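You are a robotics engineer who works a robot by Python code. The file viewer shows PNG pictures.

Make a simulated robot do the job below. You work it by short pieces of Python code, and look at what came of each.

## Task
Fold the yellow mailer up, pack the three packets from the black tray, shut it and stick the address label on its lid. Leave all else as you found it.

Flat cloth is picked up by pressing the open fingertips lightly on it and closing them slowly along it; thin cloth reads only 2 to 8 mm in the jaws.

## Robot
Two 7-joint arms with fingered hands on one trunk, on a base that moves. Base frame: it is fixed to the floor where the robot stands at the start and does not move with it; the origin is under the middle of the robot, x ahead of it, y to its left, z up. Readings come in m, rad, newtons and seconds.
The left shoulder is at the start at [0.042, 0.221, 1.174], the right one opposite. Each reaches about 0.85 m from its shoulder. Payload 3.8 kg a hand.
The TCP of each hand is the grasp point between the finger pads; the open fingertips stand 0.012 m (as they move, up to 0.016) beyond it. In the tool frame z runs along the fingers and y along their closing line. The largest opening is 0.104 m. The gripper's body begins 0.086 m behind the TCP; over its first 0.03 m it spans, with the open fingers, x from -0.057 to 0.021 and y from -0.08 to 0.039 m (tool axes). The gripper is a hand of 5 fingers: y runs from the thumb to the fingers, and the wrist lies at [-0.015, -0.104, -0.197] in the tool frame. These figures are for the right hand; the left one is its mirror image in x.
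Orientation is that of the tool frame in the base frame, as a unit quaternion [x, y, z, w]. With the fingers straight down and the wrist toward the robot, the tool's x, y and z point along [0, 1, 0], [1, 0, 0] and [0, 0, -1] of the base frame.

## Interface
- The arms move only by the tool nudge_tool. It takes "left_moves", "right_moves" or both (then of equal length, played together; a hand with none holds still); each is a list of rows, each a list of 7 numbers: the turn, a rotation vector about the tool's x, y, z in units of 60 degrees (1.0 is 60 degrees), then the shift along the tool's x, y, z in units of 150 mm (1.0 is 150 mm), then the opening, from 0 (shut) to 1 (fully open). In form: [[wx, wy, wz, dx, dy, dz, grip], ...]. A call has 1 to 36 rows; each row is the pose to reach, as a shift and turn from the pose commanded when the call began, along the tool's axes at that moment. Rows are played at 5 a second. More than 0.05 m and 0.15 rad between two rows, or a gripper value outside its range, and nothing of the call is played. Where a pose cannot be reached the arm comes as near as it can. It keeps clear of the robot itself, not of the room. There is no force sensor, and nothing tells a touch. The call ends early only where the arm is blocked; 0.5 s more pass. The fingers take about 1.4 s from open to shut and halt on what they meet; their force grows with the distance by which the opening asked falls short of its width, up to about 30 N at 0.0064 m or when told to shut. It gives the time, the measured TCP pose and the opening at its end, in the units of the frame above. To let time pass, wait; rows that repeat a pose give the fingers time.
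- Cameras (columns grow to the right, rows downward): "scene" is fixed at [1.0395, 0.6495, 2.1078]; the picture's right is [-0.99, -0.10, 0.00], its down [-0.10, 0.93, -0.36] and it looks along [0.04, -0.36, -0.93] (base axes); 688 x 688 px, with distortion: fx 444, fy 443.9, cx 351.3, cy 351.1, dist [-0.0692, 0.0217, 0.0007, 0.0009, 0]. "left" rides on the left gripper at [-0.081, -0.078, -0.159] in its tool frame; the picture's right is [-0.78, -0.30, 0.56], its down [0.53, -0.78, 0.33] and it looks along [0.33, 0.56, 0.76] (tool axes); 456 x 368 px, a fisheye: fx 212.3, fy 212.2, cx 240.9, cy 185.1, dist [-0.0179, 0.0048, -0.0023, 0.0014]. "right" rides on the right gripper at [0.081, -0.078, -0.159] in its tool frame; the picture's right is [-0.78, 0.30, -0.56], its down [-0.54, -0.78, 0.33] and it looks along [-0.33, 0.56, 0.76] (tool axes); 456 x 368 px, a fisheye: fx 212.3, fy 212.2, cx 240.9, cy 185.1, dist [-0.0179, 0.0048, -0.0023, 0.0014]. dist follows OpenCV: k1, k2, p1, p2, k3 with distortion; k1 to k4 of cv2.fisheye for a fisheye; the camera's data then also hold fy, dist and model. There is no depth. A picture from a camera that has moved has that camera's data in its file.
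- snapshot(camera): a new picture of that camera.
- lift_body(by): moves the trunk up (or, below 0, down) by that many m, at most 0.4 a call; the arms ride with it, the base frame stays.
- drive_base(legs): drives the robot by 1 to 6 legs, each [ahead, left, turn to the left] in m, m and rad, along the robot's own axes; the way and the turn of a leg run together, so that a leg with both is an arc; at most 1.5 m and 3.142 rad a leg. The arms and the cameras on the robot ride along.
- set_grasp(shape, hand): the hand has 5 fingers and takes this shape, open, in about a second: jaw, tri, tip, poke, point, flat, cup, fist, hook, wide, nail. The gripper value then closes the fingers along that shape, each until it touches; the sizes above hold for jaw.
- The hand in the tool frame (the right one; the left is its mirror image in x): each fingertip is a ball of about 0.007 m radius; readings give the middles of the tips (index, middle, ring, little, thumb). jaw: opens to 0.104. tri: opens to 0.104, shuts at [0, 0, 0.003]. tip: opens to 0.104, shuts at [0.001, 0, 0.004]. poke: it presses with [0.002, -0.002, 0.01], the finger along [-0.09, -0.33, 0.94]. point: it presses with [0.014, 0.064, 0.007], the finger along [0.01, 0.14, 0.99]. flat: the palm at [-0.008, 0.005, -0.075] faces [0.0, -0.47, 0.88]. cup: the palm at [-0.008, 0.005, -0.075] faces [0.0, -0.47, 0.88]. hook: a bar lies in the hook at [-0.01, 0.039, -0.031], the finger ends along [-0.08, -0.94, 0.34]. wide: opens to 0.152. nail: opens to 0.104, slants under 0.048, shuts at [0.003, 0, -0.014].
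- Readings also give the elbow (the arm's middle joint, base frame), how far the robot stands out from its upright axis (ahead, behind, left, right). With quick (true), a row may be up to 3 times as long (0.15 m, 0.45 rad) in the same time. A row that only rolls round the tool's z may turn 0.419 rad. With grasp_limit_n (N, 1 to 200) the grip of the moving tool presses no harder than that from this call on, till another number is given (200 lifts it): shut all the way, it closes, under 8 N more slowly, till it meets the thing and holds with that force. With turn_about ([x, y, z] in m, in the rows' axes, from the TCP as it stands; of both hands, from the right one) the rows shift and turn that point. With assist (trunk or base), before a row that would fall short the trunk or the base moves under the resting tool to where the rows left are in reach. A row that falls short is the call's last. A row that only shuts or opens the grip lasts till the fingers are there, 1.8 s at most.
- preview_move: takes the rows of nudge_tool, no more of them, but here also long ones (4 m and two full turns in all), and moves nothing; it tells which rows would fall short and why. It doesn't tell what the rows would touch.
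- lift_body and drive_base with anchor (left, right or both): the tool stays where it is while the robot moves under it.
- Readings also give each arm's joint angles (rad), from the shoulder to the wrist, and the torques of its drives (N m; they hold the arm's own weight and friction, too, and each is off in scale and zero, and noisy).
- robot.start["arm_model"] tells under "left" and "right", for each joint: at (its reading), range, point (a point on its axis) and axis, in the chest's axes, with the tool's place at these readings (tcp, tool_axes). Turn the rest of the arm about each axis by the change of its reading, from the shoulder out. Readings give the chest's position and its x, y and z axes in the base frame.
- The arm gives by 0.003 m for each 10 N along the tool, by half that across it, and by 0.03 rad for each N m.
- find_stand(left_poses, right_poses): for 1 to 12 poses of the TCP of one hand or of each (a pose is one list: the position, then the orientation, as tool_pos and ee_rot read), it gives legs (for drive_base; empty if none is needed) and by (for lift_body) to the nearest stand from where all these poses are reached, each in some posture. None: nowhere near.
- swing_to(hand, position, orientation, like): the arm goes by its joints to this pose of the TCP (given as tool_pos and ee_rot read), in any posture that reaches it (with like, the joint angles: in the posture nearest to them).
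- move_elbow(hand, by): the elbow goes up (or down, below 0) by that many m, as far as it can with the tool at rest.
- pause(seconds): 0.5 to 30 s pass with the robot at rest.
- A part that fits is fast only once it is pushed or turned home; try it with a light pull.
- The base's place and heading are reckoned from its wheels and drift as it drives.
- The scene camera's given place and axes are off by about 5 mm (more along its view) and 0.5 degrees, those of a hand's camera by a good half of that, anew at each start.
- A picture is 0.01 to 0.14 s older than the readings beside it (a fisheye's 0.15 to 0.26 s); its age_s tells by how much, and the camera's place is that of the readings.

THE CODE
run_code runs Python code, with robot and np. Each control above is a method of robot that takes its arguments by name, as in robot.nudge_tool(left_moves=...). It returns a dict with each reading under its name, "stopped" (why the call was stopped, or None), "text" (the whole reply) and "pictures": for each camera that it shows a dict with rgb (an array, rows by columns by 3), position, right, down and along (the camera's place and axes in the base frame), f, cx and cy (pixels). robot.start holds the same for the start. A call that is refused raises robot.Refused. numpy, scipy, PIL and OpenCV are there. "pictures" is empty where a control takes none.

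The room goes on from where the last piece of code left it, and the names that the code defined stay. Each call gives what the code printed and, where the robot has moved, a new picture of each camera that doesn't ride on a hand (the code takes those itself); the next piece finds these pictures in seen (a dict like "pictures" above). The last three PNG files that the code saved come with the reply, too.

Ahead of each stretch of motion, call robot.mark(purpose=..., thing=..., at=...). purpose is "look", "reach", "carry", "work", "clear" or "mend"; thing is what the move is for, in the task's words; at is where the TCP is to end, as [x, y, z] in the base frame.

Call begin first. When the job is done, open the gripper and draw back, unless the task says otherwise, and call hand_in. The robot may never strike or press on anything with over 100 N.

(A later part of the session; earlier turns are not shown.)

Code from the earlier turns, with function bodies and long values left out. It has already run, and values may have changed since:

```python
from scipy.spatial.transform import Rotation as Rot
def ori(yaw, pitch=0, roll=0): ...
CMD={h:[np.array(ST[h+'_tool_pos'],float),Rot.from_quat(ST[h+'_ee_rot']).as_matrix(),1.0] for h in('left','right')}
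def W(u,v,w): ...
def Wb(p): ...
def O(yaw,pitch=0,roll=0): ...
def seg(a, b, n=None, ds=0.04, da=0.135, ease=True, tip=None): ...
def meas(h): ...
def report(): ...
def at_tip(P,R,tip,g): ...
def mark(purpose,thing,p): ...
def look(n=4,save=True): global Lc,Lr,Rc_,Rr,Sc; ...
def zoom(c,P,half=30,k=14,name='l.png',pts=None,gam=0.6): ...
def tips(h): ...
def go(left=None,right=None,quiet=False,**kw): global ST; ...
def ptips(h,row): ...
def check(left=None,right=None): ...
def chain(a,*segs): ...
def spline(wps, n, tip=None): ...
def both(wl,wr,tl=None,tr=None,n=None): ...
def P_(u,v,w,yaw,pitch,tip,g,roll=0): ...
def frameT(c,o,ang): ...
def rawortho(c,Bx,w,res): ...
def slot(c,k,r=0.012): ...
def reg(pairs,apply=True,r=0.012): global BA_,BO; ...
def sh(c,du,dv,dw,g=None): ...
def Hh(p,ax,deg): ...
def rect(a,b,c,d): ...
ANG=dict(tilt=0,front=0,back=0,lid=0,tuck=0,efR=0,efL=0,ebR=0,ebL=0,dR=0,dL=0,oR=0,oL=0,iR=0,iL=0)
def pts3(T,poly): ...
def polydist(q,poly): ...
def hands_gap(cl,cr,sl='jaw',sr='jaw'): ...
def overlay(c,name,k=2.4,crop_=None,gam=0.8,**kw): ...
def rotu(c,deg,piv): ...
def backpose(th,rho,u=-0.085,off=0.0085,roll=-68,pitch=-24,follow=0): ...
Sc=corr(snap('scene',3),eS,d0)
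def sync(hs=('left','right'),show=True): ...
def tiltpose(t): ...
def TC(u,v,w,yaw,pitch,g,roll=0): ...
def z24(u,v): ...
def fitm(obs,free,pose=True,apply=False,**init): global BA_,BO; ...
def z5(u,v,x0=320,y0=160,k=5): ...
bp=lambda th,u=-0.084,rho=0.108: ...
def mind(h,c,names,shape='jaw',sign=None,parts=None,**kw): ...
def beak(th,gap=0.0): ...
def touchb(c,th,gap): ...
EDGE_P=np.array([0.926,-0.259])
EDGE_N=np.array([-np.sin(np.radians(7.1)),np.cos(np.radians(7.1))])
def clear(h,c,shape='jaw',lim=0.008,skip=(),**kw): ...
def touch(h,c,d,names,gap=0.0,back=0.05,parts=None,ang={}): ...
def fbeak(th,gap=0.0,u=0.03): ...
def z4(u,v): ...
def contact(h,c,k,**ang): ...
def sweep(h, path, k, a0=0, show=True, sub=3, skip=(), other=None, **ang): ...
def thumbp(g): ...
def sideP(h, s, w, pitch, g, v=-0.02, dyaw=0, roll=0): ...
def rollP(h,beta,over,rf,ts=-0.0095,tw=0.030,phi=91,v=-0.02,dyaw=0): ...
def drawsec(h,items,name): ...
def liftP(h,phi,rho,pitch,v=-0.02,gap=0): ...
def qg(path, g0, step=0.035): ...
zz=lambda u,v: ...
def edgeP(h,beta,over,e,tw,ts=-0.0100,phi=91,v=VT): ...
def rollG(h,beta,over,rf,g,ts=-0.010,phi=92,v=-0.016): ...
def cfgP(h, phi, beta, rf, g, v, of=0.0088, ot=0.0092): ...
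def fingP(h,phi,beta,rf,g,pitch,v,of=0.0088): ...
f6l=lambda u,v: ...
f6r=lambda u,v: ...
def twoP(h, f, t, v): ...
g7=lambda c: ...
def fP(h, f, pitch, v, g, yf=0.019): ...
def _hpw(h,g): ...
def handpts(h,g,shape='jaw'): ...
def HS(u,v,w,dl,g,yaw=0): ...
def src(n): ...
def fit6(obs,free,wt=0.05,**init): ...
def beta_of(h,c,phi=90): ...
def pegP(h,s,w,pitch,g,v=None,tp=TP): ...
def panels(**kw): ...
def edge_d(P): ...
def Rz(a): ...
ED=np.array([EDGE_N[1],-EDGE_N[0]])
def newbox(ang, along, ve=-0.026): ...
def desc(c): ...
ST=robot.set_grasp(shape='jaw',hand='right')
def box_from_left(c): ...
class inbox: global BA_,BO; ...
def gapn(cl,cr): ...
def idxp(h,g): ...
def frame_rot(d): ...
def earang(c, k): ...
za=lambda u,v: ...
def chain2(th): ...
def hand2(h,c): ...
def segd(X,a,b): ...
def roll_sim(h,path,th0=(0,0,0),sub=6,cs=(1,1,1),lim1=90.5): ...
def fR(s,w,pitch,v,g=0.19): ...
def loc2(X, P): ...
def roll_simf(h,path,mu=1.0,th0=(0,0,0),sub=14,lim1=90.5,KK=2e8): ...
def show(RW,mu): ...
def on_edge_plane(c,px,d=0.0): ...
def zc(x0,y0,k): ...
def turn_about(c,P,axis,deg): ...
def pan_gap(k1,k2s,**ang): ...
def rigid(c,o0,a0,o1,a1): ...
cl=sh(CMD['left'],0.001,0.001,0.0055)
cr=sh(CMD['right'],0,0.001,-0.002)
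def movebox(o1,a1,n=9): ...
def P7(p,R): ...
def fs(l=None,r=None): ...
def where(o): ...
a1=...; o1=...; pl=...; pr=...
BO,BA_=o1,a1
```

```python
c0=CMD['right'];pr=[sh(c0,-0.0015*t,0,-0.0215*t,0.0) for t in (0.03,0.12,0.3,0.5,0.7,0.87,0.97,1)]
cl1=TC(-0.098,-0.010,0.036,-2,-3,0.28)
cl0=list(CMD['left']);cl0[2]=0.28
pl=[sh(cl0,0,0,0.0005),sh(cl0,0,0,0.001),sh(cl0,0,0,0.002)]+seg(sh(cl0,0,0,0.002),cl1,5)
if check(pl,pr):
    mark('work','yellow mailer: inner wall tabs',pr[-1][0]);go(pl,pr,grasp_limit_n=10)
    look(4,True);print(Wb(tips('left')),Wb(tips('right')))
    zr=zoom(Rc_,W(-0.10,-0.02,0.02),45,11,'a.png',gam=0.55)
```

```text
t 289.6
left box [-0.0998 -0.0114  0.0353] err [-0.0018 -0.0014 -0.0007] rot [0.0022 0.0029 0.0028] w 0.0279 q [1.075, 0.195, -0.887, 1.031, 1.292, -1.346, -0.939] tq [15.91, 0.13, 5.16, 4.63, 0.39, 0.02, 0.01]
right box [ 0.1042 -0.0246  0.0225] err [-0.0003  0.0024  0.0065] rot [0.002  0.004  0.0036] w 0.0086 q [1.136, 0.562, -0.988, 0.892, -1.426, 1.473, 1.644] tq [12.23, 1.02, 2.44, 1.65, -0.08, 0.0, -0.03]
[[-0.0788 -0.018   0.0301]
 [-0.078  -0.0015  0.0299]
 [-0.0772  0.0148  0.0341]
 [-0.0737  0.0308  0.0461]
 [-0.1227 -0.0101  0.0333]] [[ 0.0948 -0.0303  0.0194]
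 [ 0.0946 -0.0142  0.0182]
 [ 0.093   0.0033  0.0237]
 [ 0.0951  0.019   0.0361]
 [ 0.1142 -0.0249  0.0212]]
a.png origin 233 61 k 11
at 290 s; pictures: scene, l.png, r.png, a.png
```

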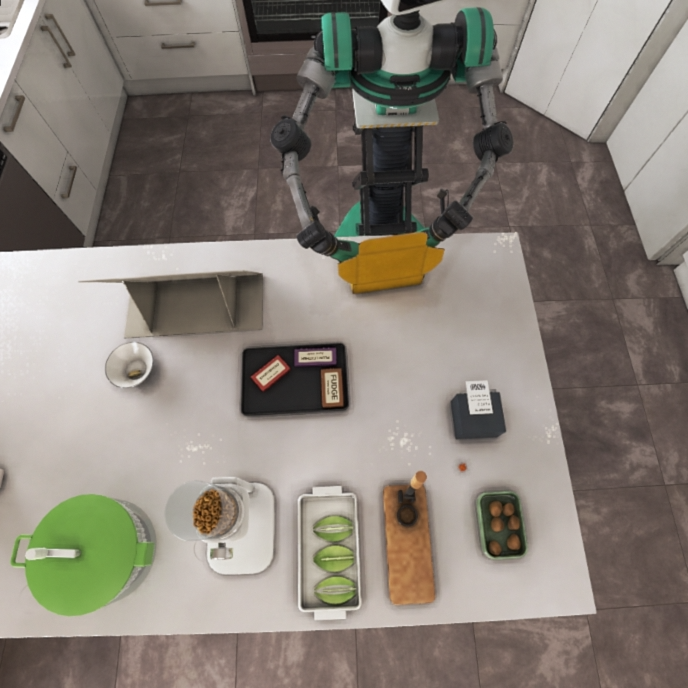

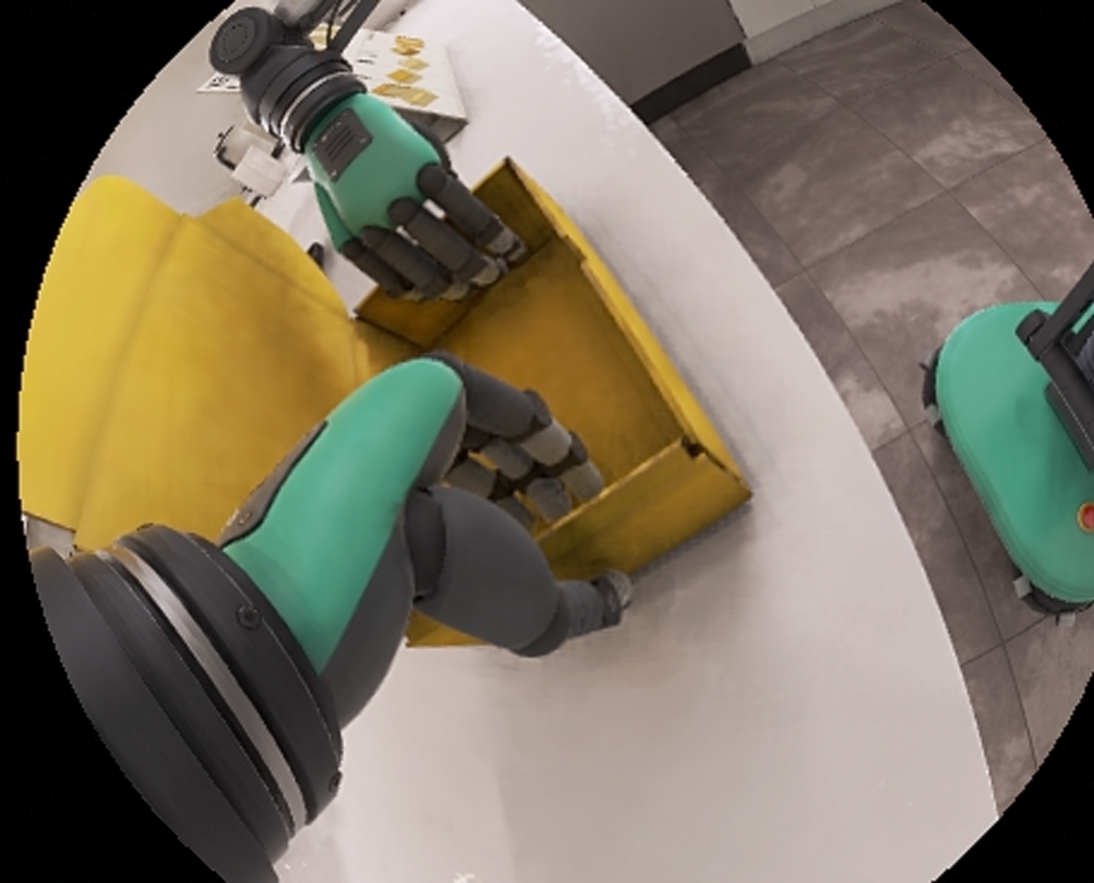

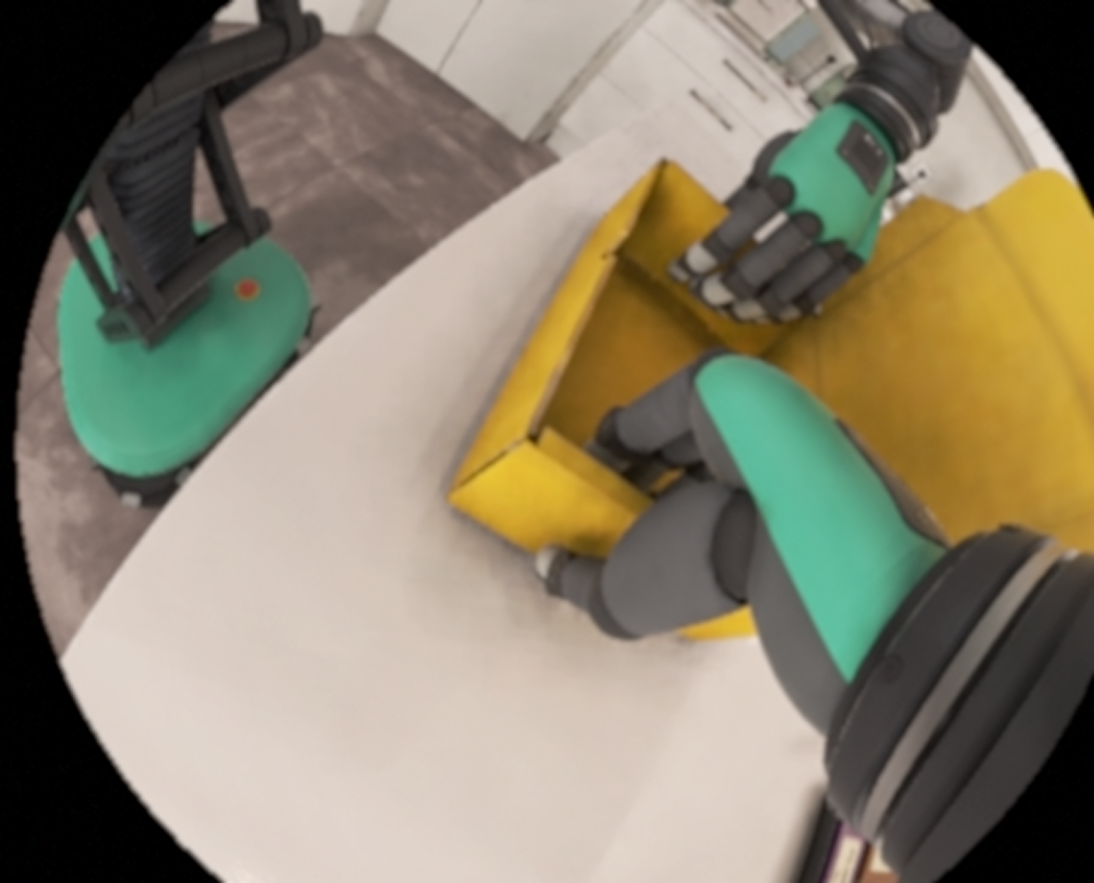

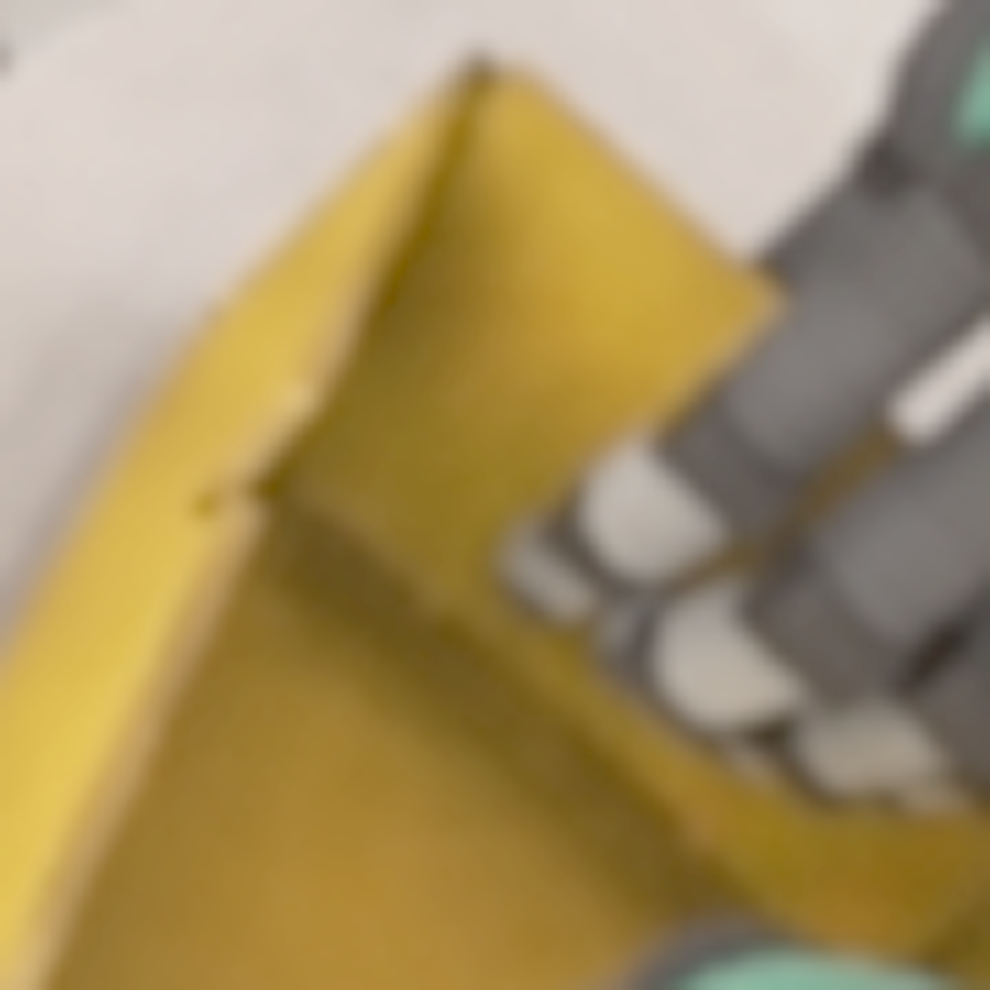

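```python
overlay(Rc_,'r.png',11,(233,61,323,151),gam=0.55);overlay(Lc,'l.png',9,(215,145,325,255),gam=0.6)
obs=[(Lc,'base',(-.109,-.0695),z24(752,493)),(Lc,'oL',(-.171,-.0695),z24(706,452)),(Lc,'front',(.1055,-.133),z24(506,158)),(Rc_,'base',(.109,-.0695),z24(449,500)),(Rc_,'oR',(.171,-.0695),z24(526,440)),(Rc_,'base',(.109,.0685),z24(682,638)),(Rc_,'front',(-.1055,-.133),zr(475,58)),
(Rc_,'iL',(-.241,-.064),zr(285,485)),(Rc_,'iL',(-.241,.063),z24(757,356)),(Rc_,'sL',(-.178,-.067),zr(510,70)),(Lc,'sL',(-.178,-.067),z24(680,441))]
x=fit6(obs,['front','oL','iL','stL'],wt=0.05,iL=165,stL=70)
```

```text
du,dv,dw mm [1.1 0.3 0.8] rot u,v,w [-0.4  0.1  0.2] {'front': 89.9, 'oL': 88.7, 'iL': 136.1, 'stL': 38.0} res [1.1 2.1 0.8 1.8 0.7 3.9 0.4 8.2 6.2 2.1 0.1]
at 290 s; pictures: r.png, l.png
```

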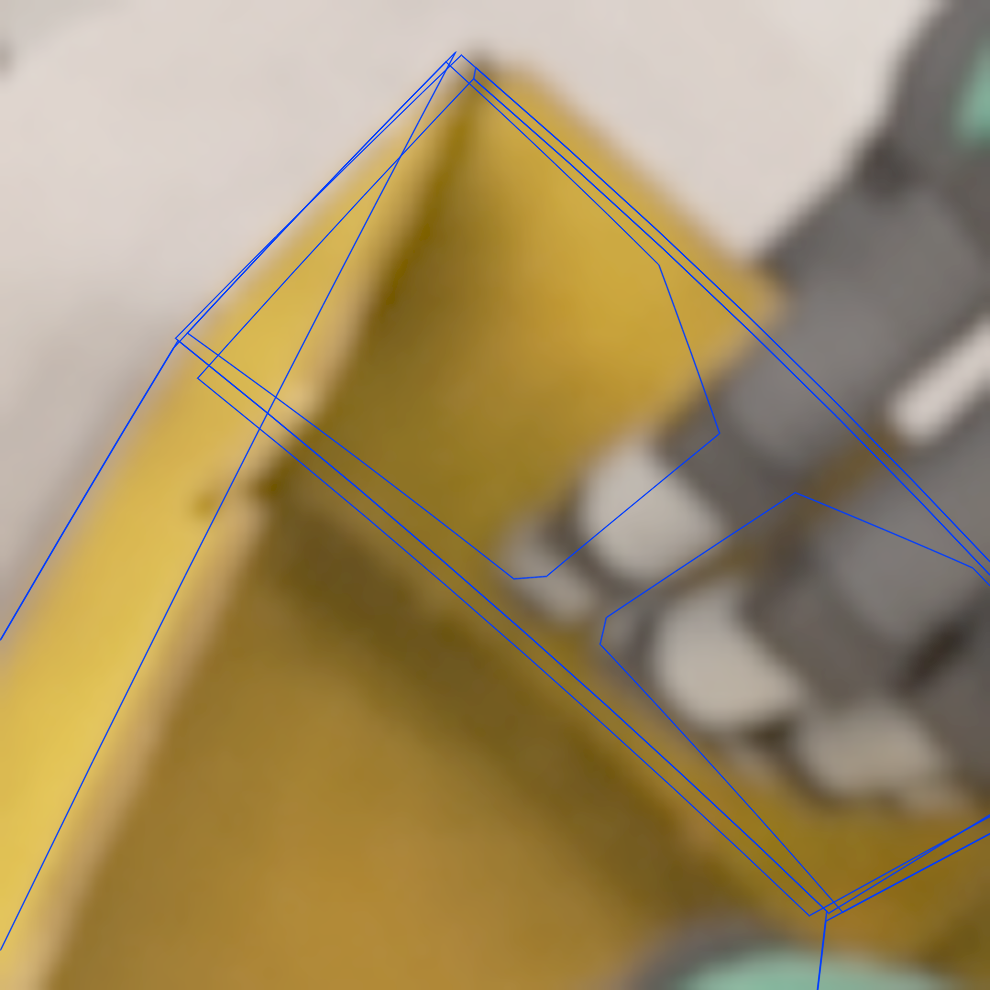

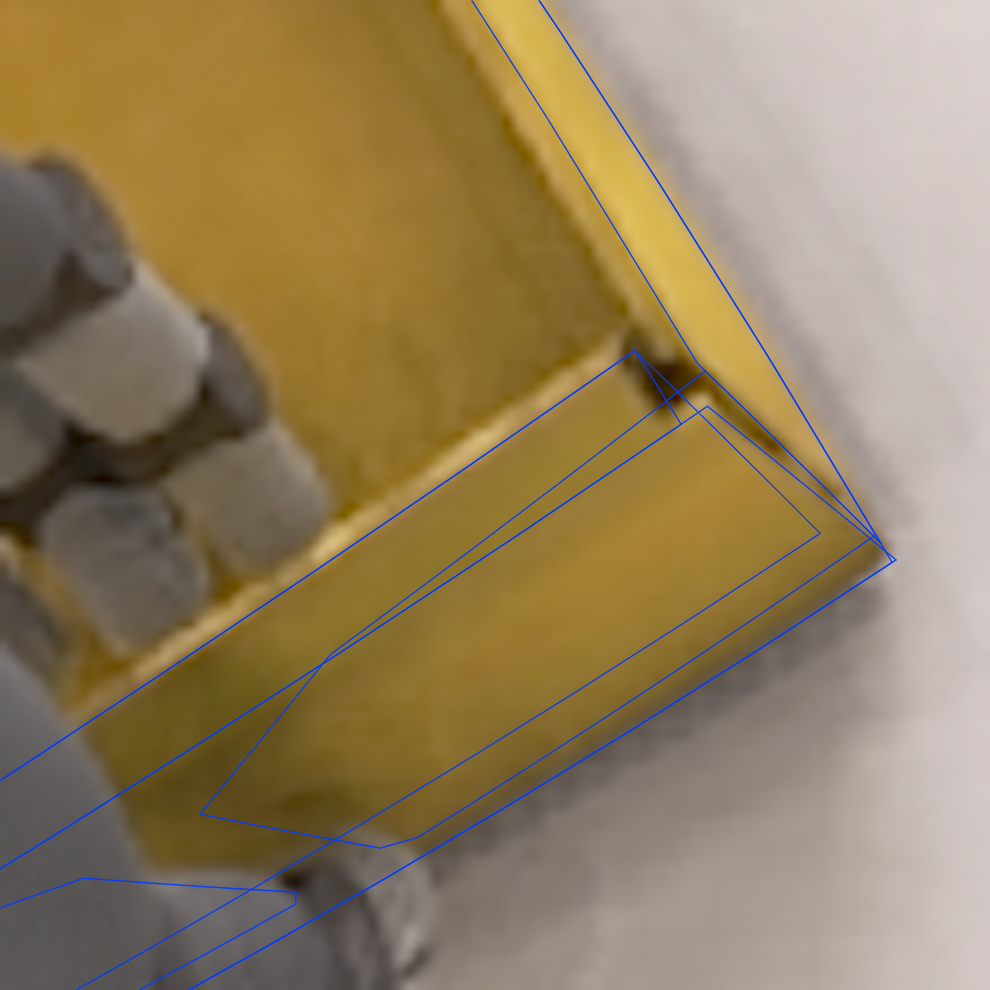

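```python
BO=W(0.001,0.0003,0);BA_+=0.2
ANG.update(front=89.5,back=88,lid=7,stR=50)
cr=[*meas('right'),0.06]
res=[]
for v_ in (-0.054,-0.058):
  for yaw in (60,75,90,105,120):
    for pit in (25,35,45):
      for roll in (-15,0,15):
        c=at_tip(W(0.1015,v_,0.0715),O(yaw,pit,roll),idxp('left',0.45),0.45)
        fr=mind('left',c,['front'])*1000;tb=[s_ for s_ in clear('left',c,lim=0.006) if 'table' in s_]
        res.append((min(gapn(c,cr),gapn(sh(c,0,-0.004,0.015),cr)),round(float(fr),1),v_,yaw,pit,roll,tb))
res=[r_ for r_ in res if r_[1]>1.5 and not r_[-1]];res.sort(reverse=True)
for r_ in res[:14]: print(r_)
zl=zoom(Lc,W(0.102,0,0.03),50,10,'l.png',gam=0.5);zr=zoom(Rc_,W(0.104,-0.055,0.06),30,16,'r.png',gam=0.7)
```

```text
(14.0, 2.8, -0.058, 120, 45, 15, [])
(11.0, 4.8, -0.054, 120, 45, 15, [])
(11.0, 4.5, -0.058, 105, 45, 15, [])
(9.0, 4.6, -0.058, 105, 35, 15, [])
(7.0, 7.4, -0.054, 105, 45, 15, [])
(7.0, 4.4, -0.058, 90, 45, 0, [])
(7.0, 4.2, -0.058, 90, 45, 15, [])
(7.0, 2.7, -0.054, 105, 45, 0, [])
(6.0, 5.1, -0.058, 90, 35, 0, [])
(6.0, 5.0, -0.058, 90, 35, 15, [])
(6.0, 3.1, -0.054, 105, 35, 0, [])
(5.0, 7.4, -0.054, 105, 35, 15, [])
(5.0, 2.7, -0.058, 120, 35, 15, [])
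(5.0, 2.4, -0.058, 90, 35, -15, [])
l.png origin 142 61 k 10
r.png origin 203 162 k 16
at 290 s; pictures: l.png, r.png
```

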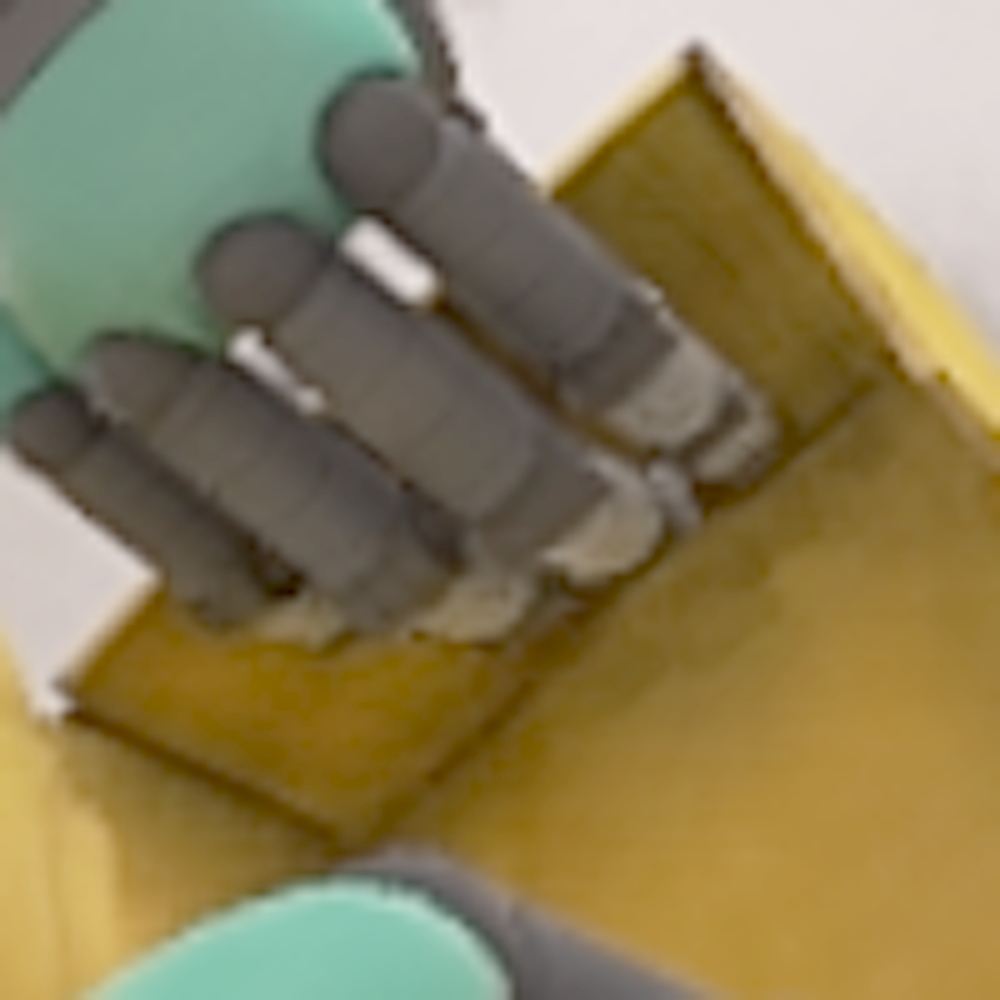

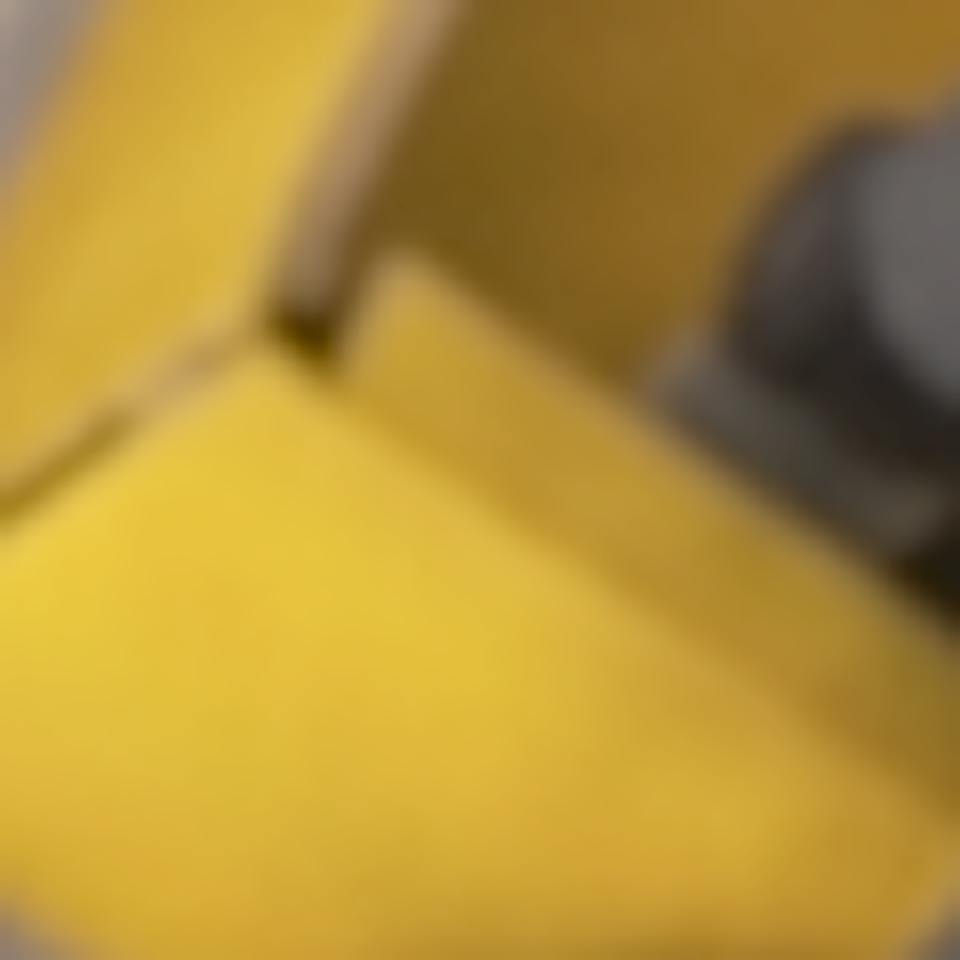

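```python
c0=CMD['left'];cE=TC(-0.1045,-0.008,0.0375,0,0,0.0);c0=[c0[0],c0[1],0.0]
pl=seg(c0,cE,12,ease=False)
mark('mend','yellow mailer: left inner wall tabs',pl[-1][0]);go(pl,grasp_limit_n=28)
look(4,True);print(Wb(tips('left')),ST['left_fingertips'])
zr=zoom(Rc_,W(-0.10,-0.02,0.02),45,11,'a.png',gam=0.55)
```

```text
t 292.5
left box [-0.106  -0.0084  0.0375] err [-0.0015 -0.0004  0.    ] rot [ 0.0023  0.0068 -0.0015] w 0.0139 q [1.04, 0.232, -0.853, 1.072, 1.311, -1.319, -0.934] tq [16.46, -3.18, 5.61, 5.84, 1.17, 1.02, 0.1]
right box [ 0.1045 -0.0258  0.0209] err [0.0011 0.0018 0.0049] rot [ 0.0004  0.0028 -0.0008] w 0.0072 q [1.136, 0.562, -0.99, 0.888, -1.428, 1.473, 1.644] tq [12.59, -0.31, 2.66, 3.26, 0.55, -0.06, 0.0]
[[-0.0947 -0.0132  0.0352]
 [-0.094   0.0024  0.0354]
 [-0.0942  0.0188  0.0374]
 [-0.0907  0.0332  0.0484]
 [-0.1124 -0.0086  0.0379]] [[-0.0048, 0.0113, 0.0022], [0.0108, 0.012, 0.002], [0.0272, 0.0117, 0.0001], [0.0417, 0.0151, -0.0109], [-0.0002, -0.0064, -0.0004]]
a.png origin 233 61 k 11
at 293 s; pictures: scene, l.png, r.png, a.png
```

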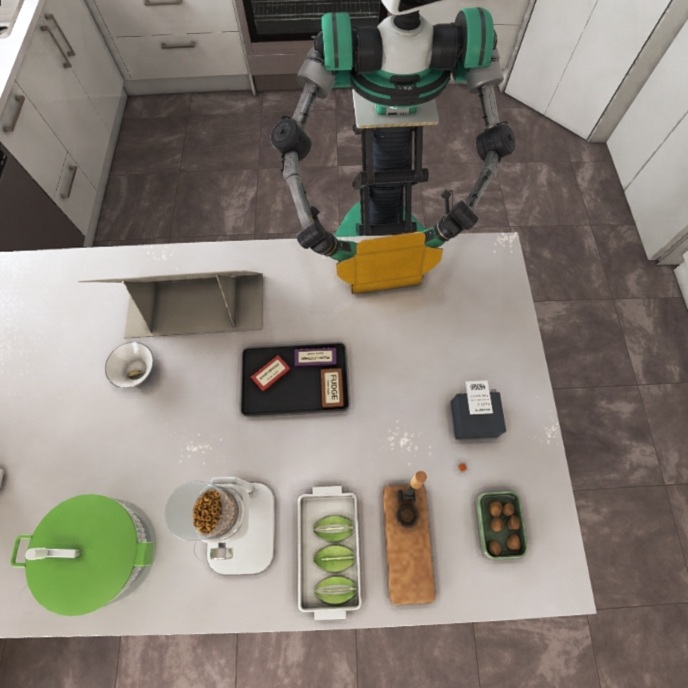

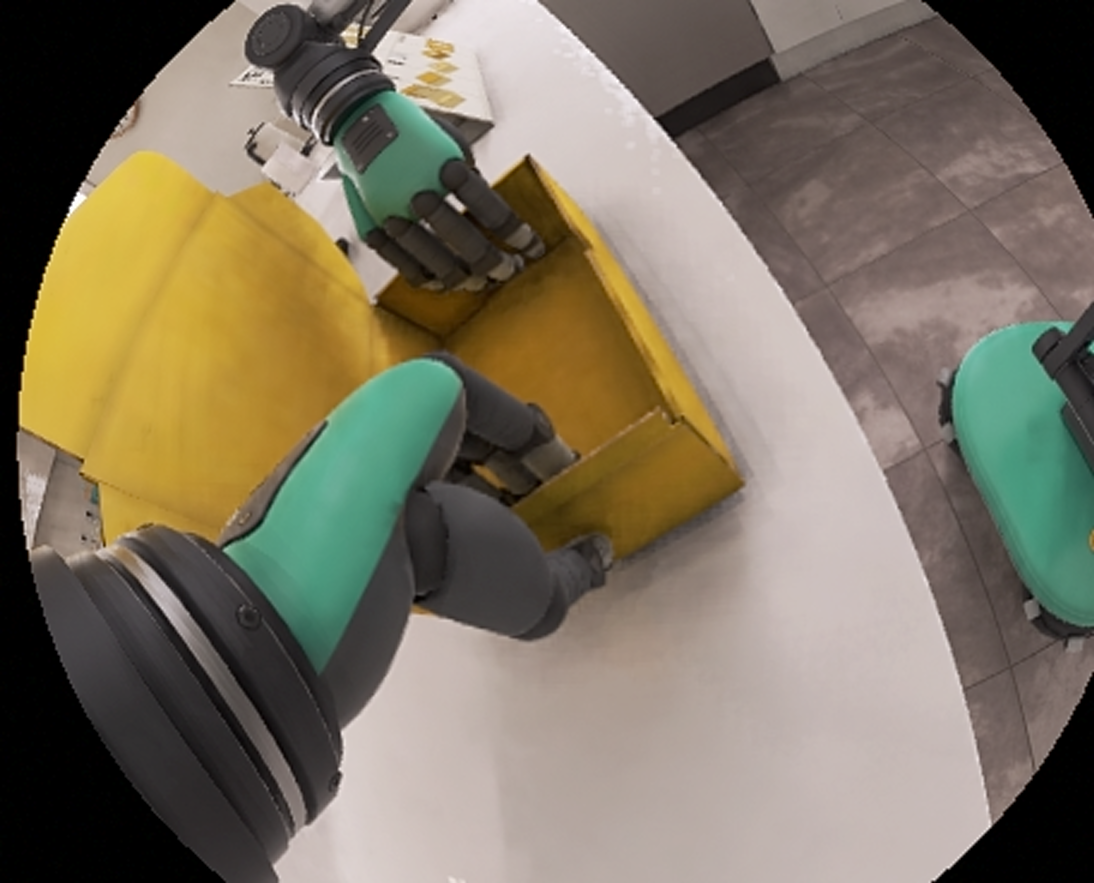

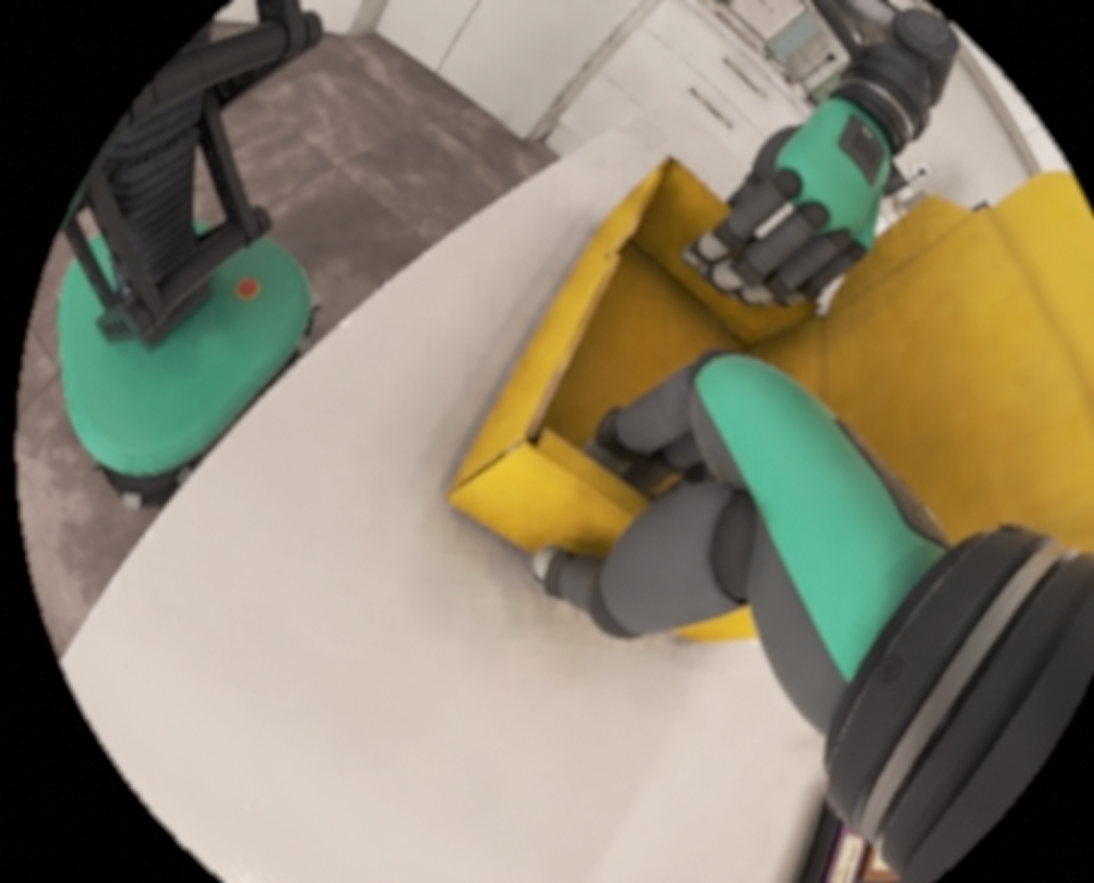

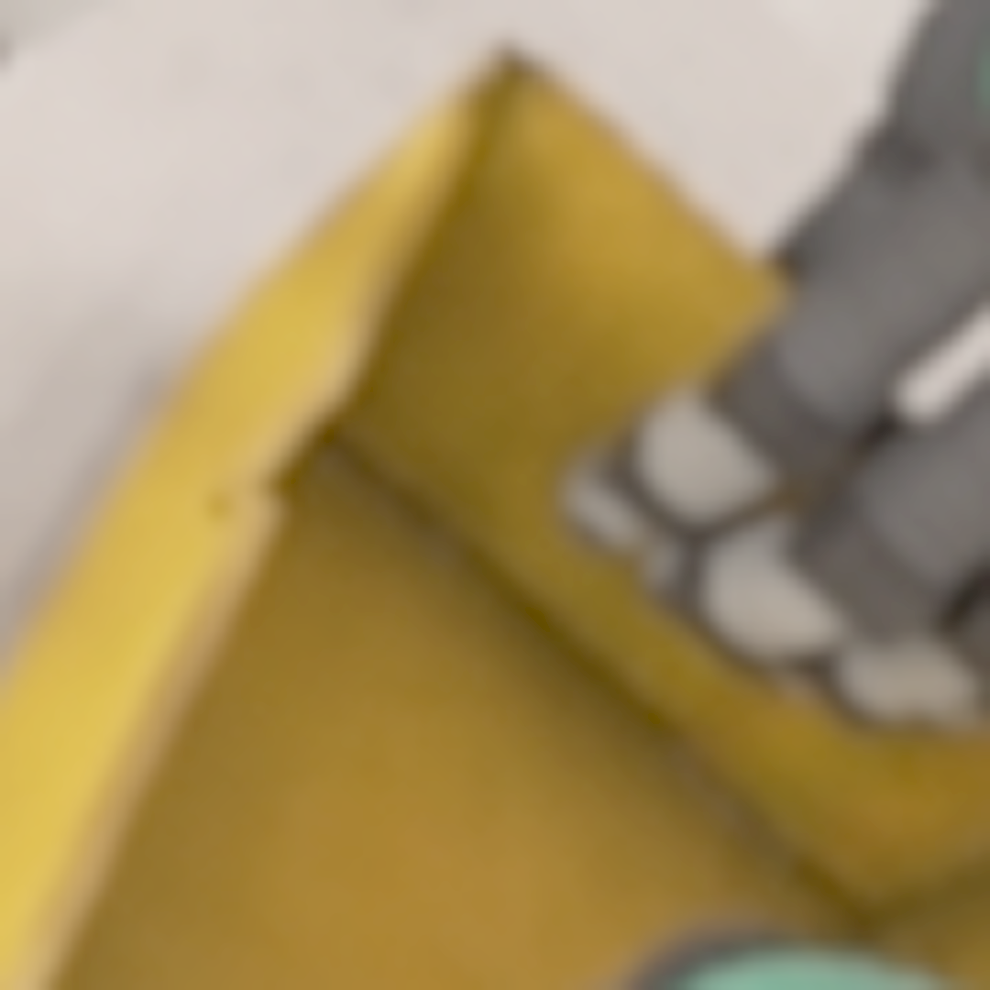

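```python
c0=CMD['left'];pl=[sh(c0,-0.001*t,0,-0.024*t,0.0) for t in (0.03,0.12,0.28,0.46,0.64,0.8,0.93,1)]
mark('work','yellow mailer: left inner wall tabs',pl[-1][0]);go(pl,grasp_limit_n=10)
look(4,True);print(Wb(tips('left')),ST['left_fingertips'])
zr=zoom(Rc_,W(-0.10,-0.02,0.02),45,11,'r.png',gam=0.55);zl=zoom(Lc,W(-0.104,-0.055,0.06),30,16,'a.png',gam=0.6)
```

```text
t 294.6
left box [-0.1051 -0.0084  0.0182] err [ 0.0004 -0.0004  0.0047] rot [ 0.0084 -0.0011 -0.0031] w 0.0126 q [1.016, 0.223, -0.853, 1.044, 1.306, -1.283, -0.97] tq [11.31, -0.86, 2.94, 3.02, 0.08, 0.14, 0.03]
right box [ 0.1045 -0.0261  0.0209] err [0.001  0.0016 0.0049] rot [ 0.0036  0.0052 -0.0008] w 0.0072 q [1.136, 0.56, -0.99, 0.888, -1.428, 1.471, 1.644] tq [12.56, -0.03, 2.87, 2.92, 0.58, 0.14, 0.04]
[[-0.0948 -0.0144  0.0151]
 [-0.0955  0.0023  0.0173]
 [-0.0933  0.0196  0.0196]
 [-0.0938  0.0346  0.0306]
 [-0.1145 -0.0083  0.0161]] [[-0.006, 0.0104, 0.0031], [0.0108, 0.0096, 0.001], [0.0281, 0.0118, -0.0012], [0.0432, 0.0112, -0.012], [0.0001, -0.0094, 0.0021]]
r.png origin 234 61 k 11
a.png origin 231 148 k 16
at 295 s; pictures: scene, l.png, r.png, a.png
```

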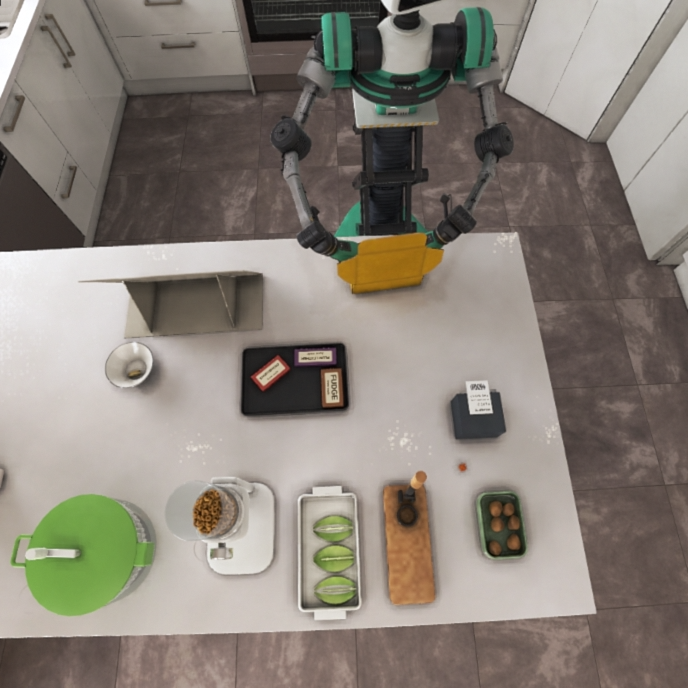

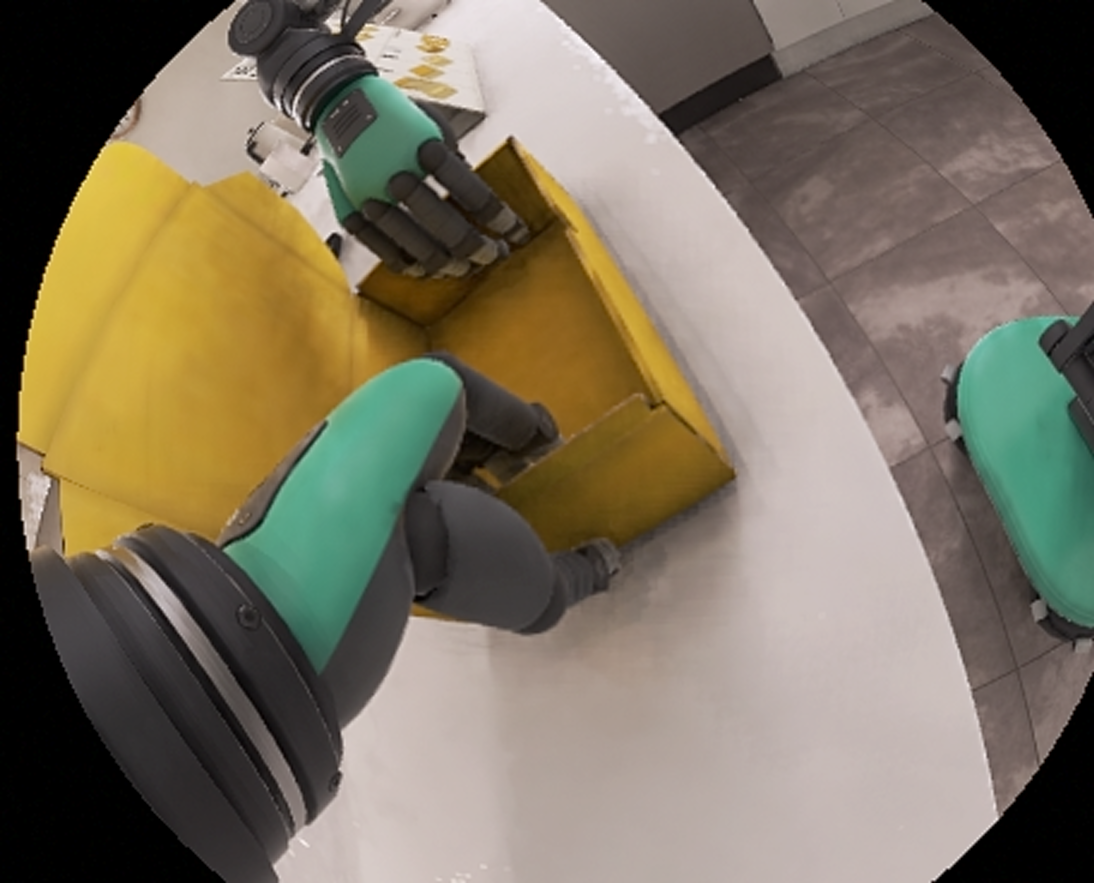

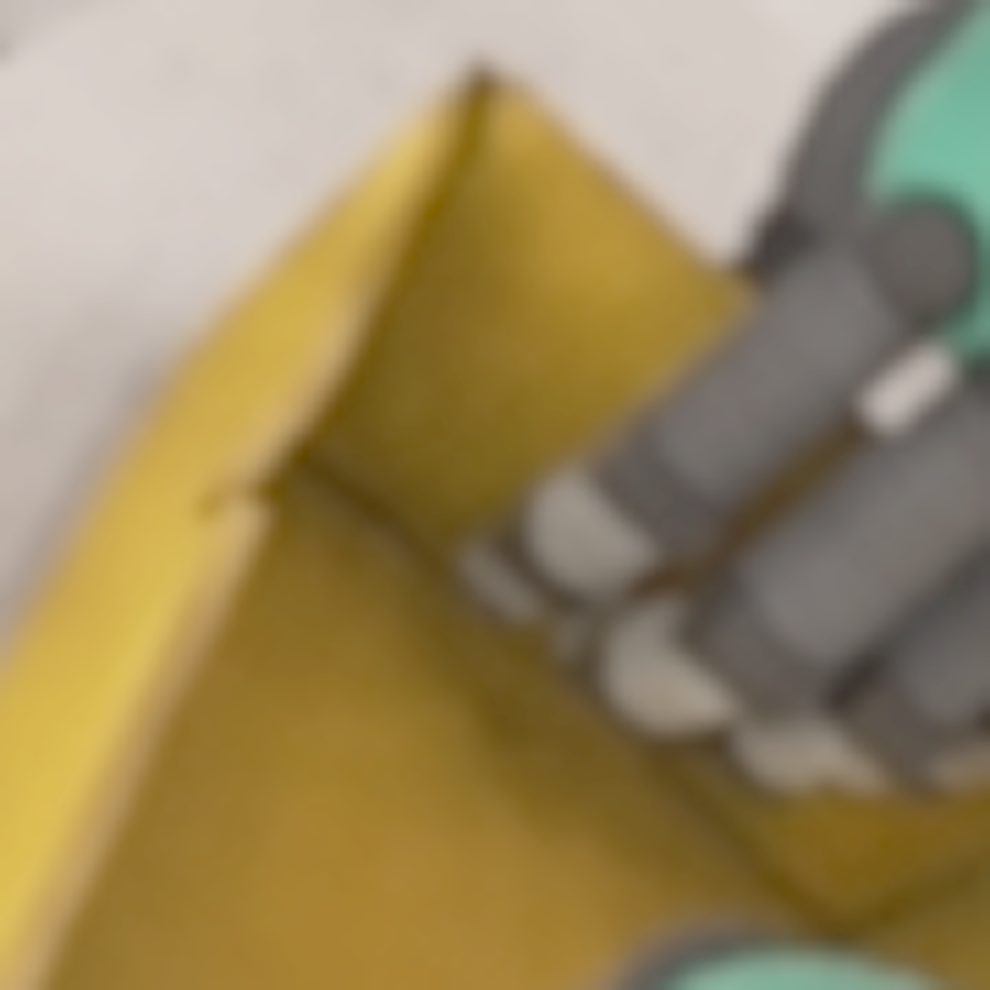

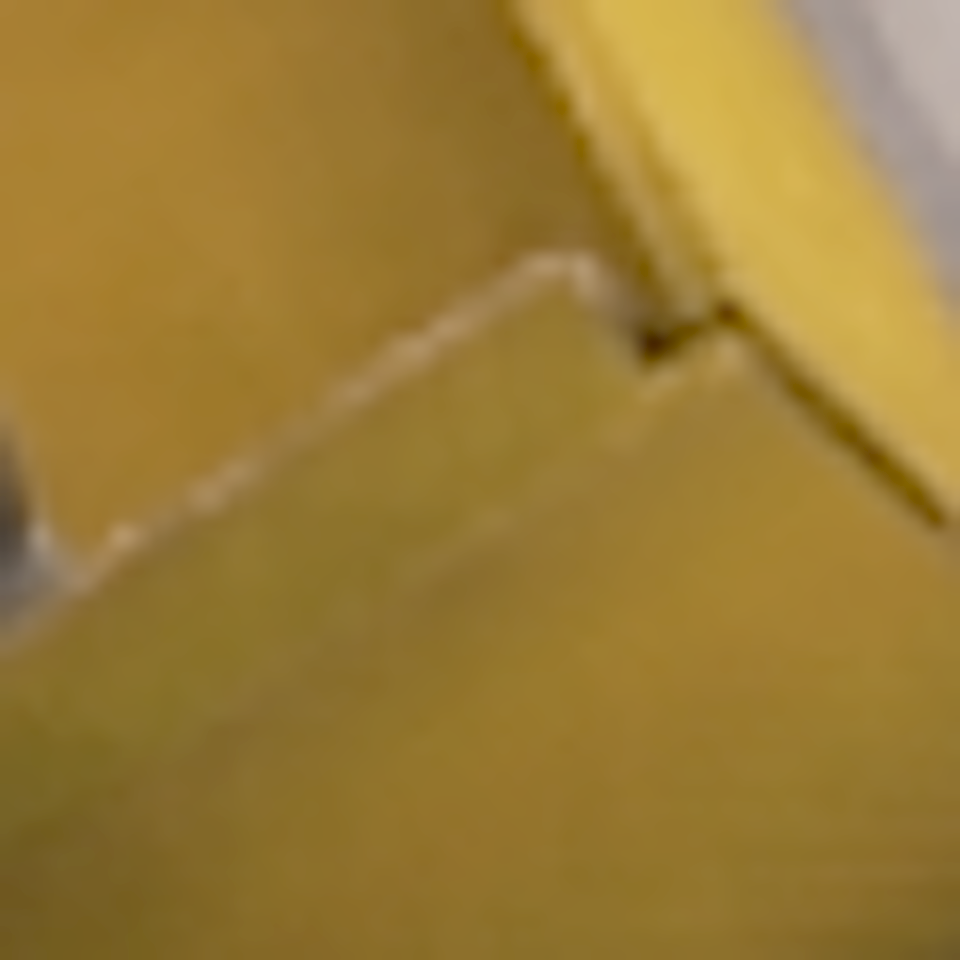

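```python
look(6); report()
for h in ('left','right'): print(h,desc(CMD[h]),np.round(Wb(tips(h)),4).tolist())
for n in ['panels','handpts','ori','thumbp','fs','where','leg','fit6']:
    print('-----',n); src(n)
```

```text
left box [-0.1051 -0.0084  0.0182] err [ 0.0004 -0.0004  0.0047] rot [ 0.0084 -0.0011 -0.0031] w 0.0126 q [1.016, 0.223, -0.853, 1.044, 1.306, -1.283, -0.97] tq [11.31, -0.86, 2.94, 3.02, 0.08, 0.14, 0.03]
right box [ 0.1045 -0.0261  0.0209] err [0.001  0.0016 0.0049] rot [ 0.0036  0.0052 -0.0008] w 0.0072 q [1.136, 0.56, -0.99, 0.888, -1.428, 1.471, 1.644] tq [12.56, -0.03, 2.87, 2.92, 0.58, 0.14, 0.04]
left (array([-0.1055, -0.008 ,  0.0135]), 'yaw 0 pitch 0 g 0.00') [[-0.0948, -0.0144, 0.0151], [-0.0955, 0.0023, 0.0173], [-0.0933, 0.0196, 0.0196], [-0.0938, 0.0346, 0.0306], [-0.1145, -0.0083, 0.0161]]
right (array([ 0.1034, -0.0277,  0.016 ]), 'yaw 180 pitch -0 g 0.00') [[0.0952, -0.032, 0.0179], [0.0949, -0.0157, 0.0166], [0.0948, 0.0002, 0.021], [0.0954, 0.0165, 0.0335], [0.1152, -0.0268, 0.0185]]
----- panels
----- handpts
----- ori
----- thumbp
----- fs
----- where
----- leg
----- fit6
at 295 s; pictures: l.png, r.png, a.png
```

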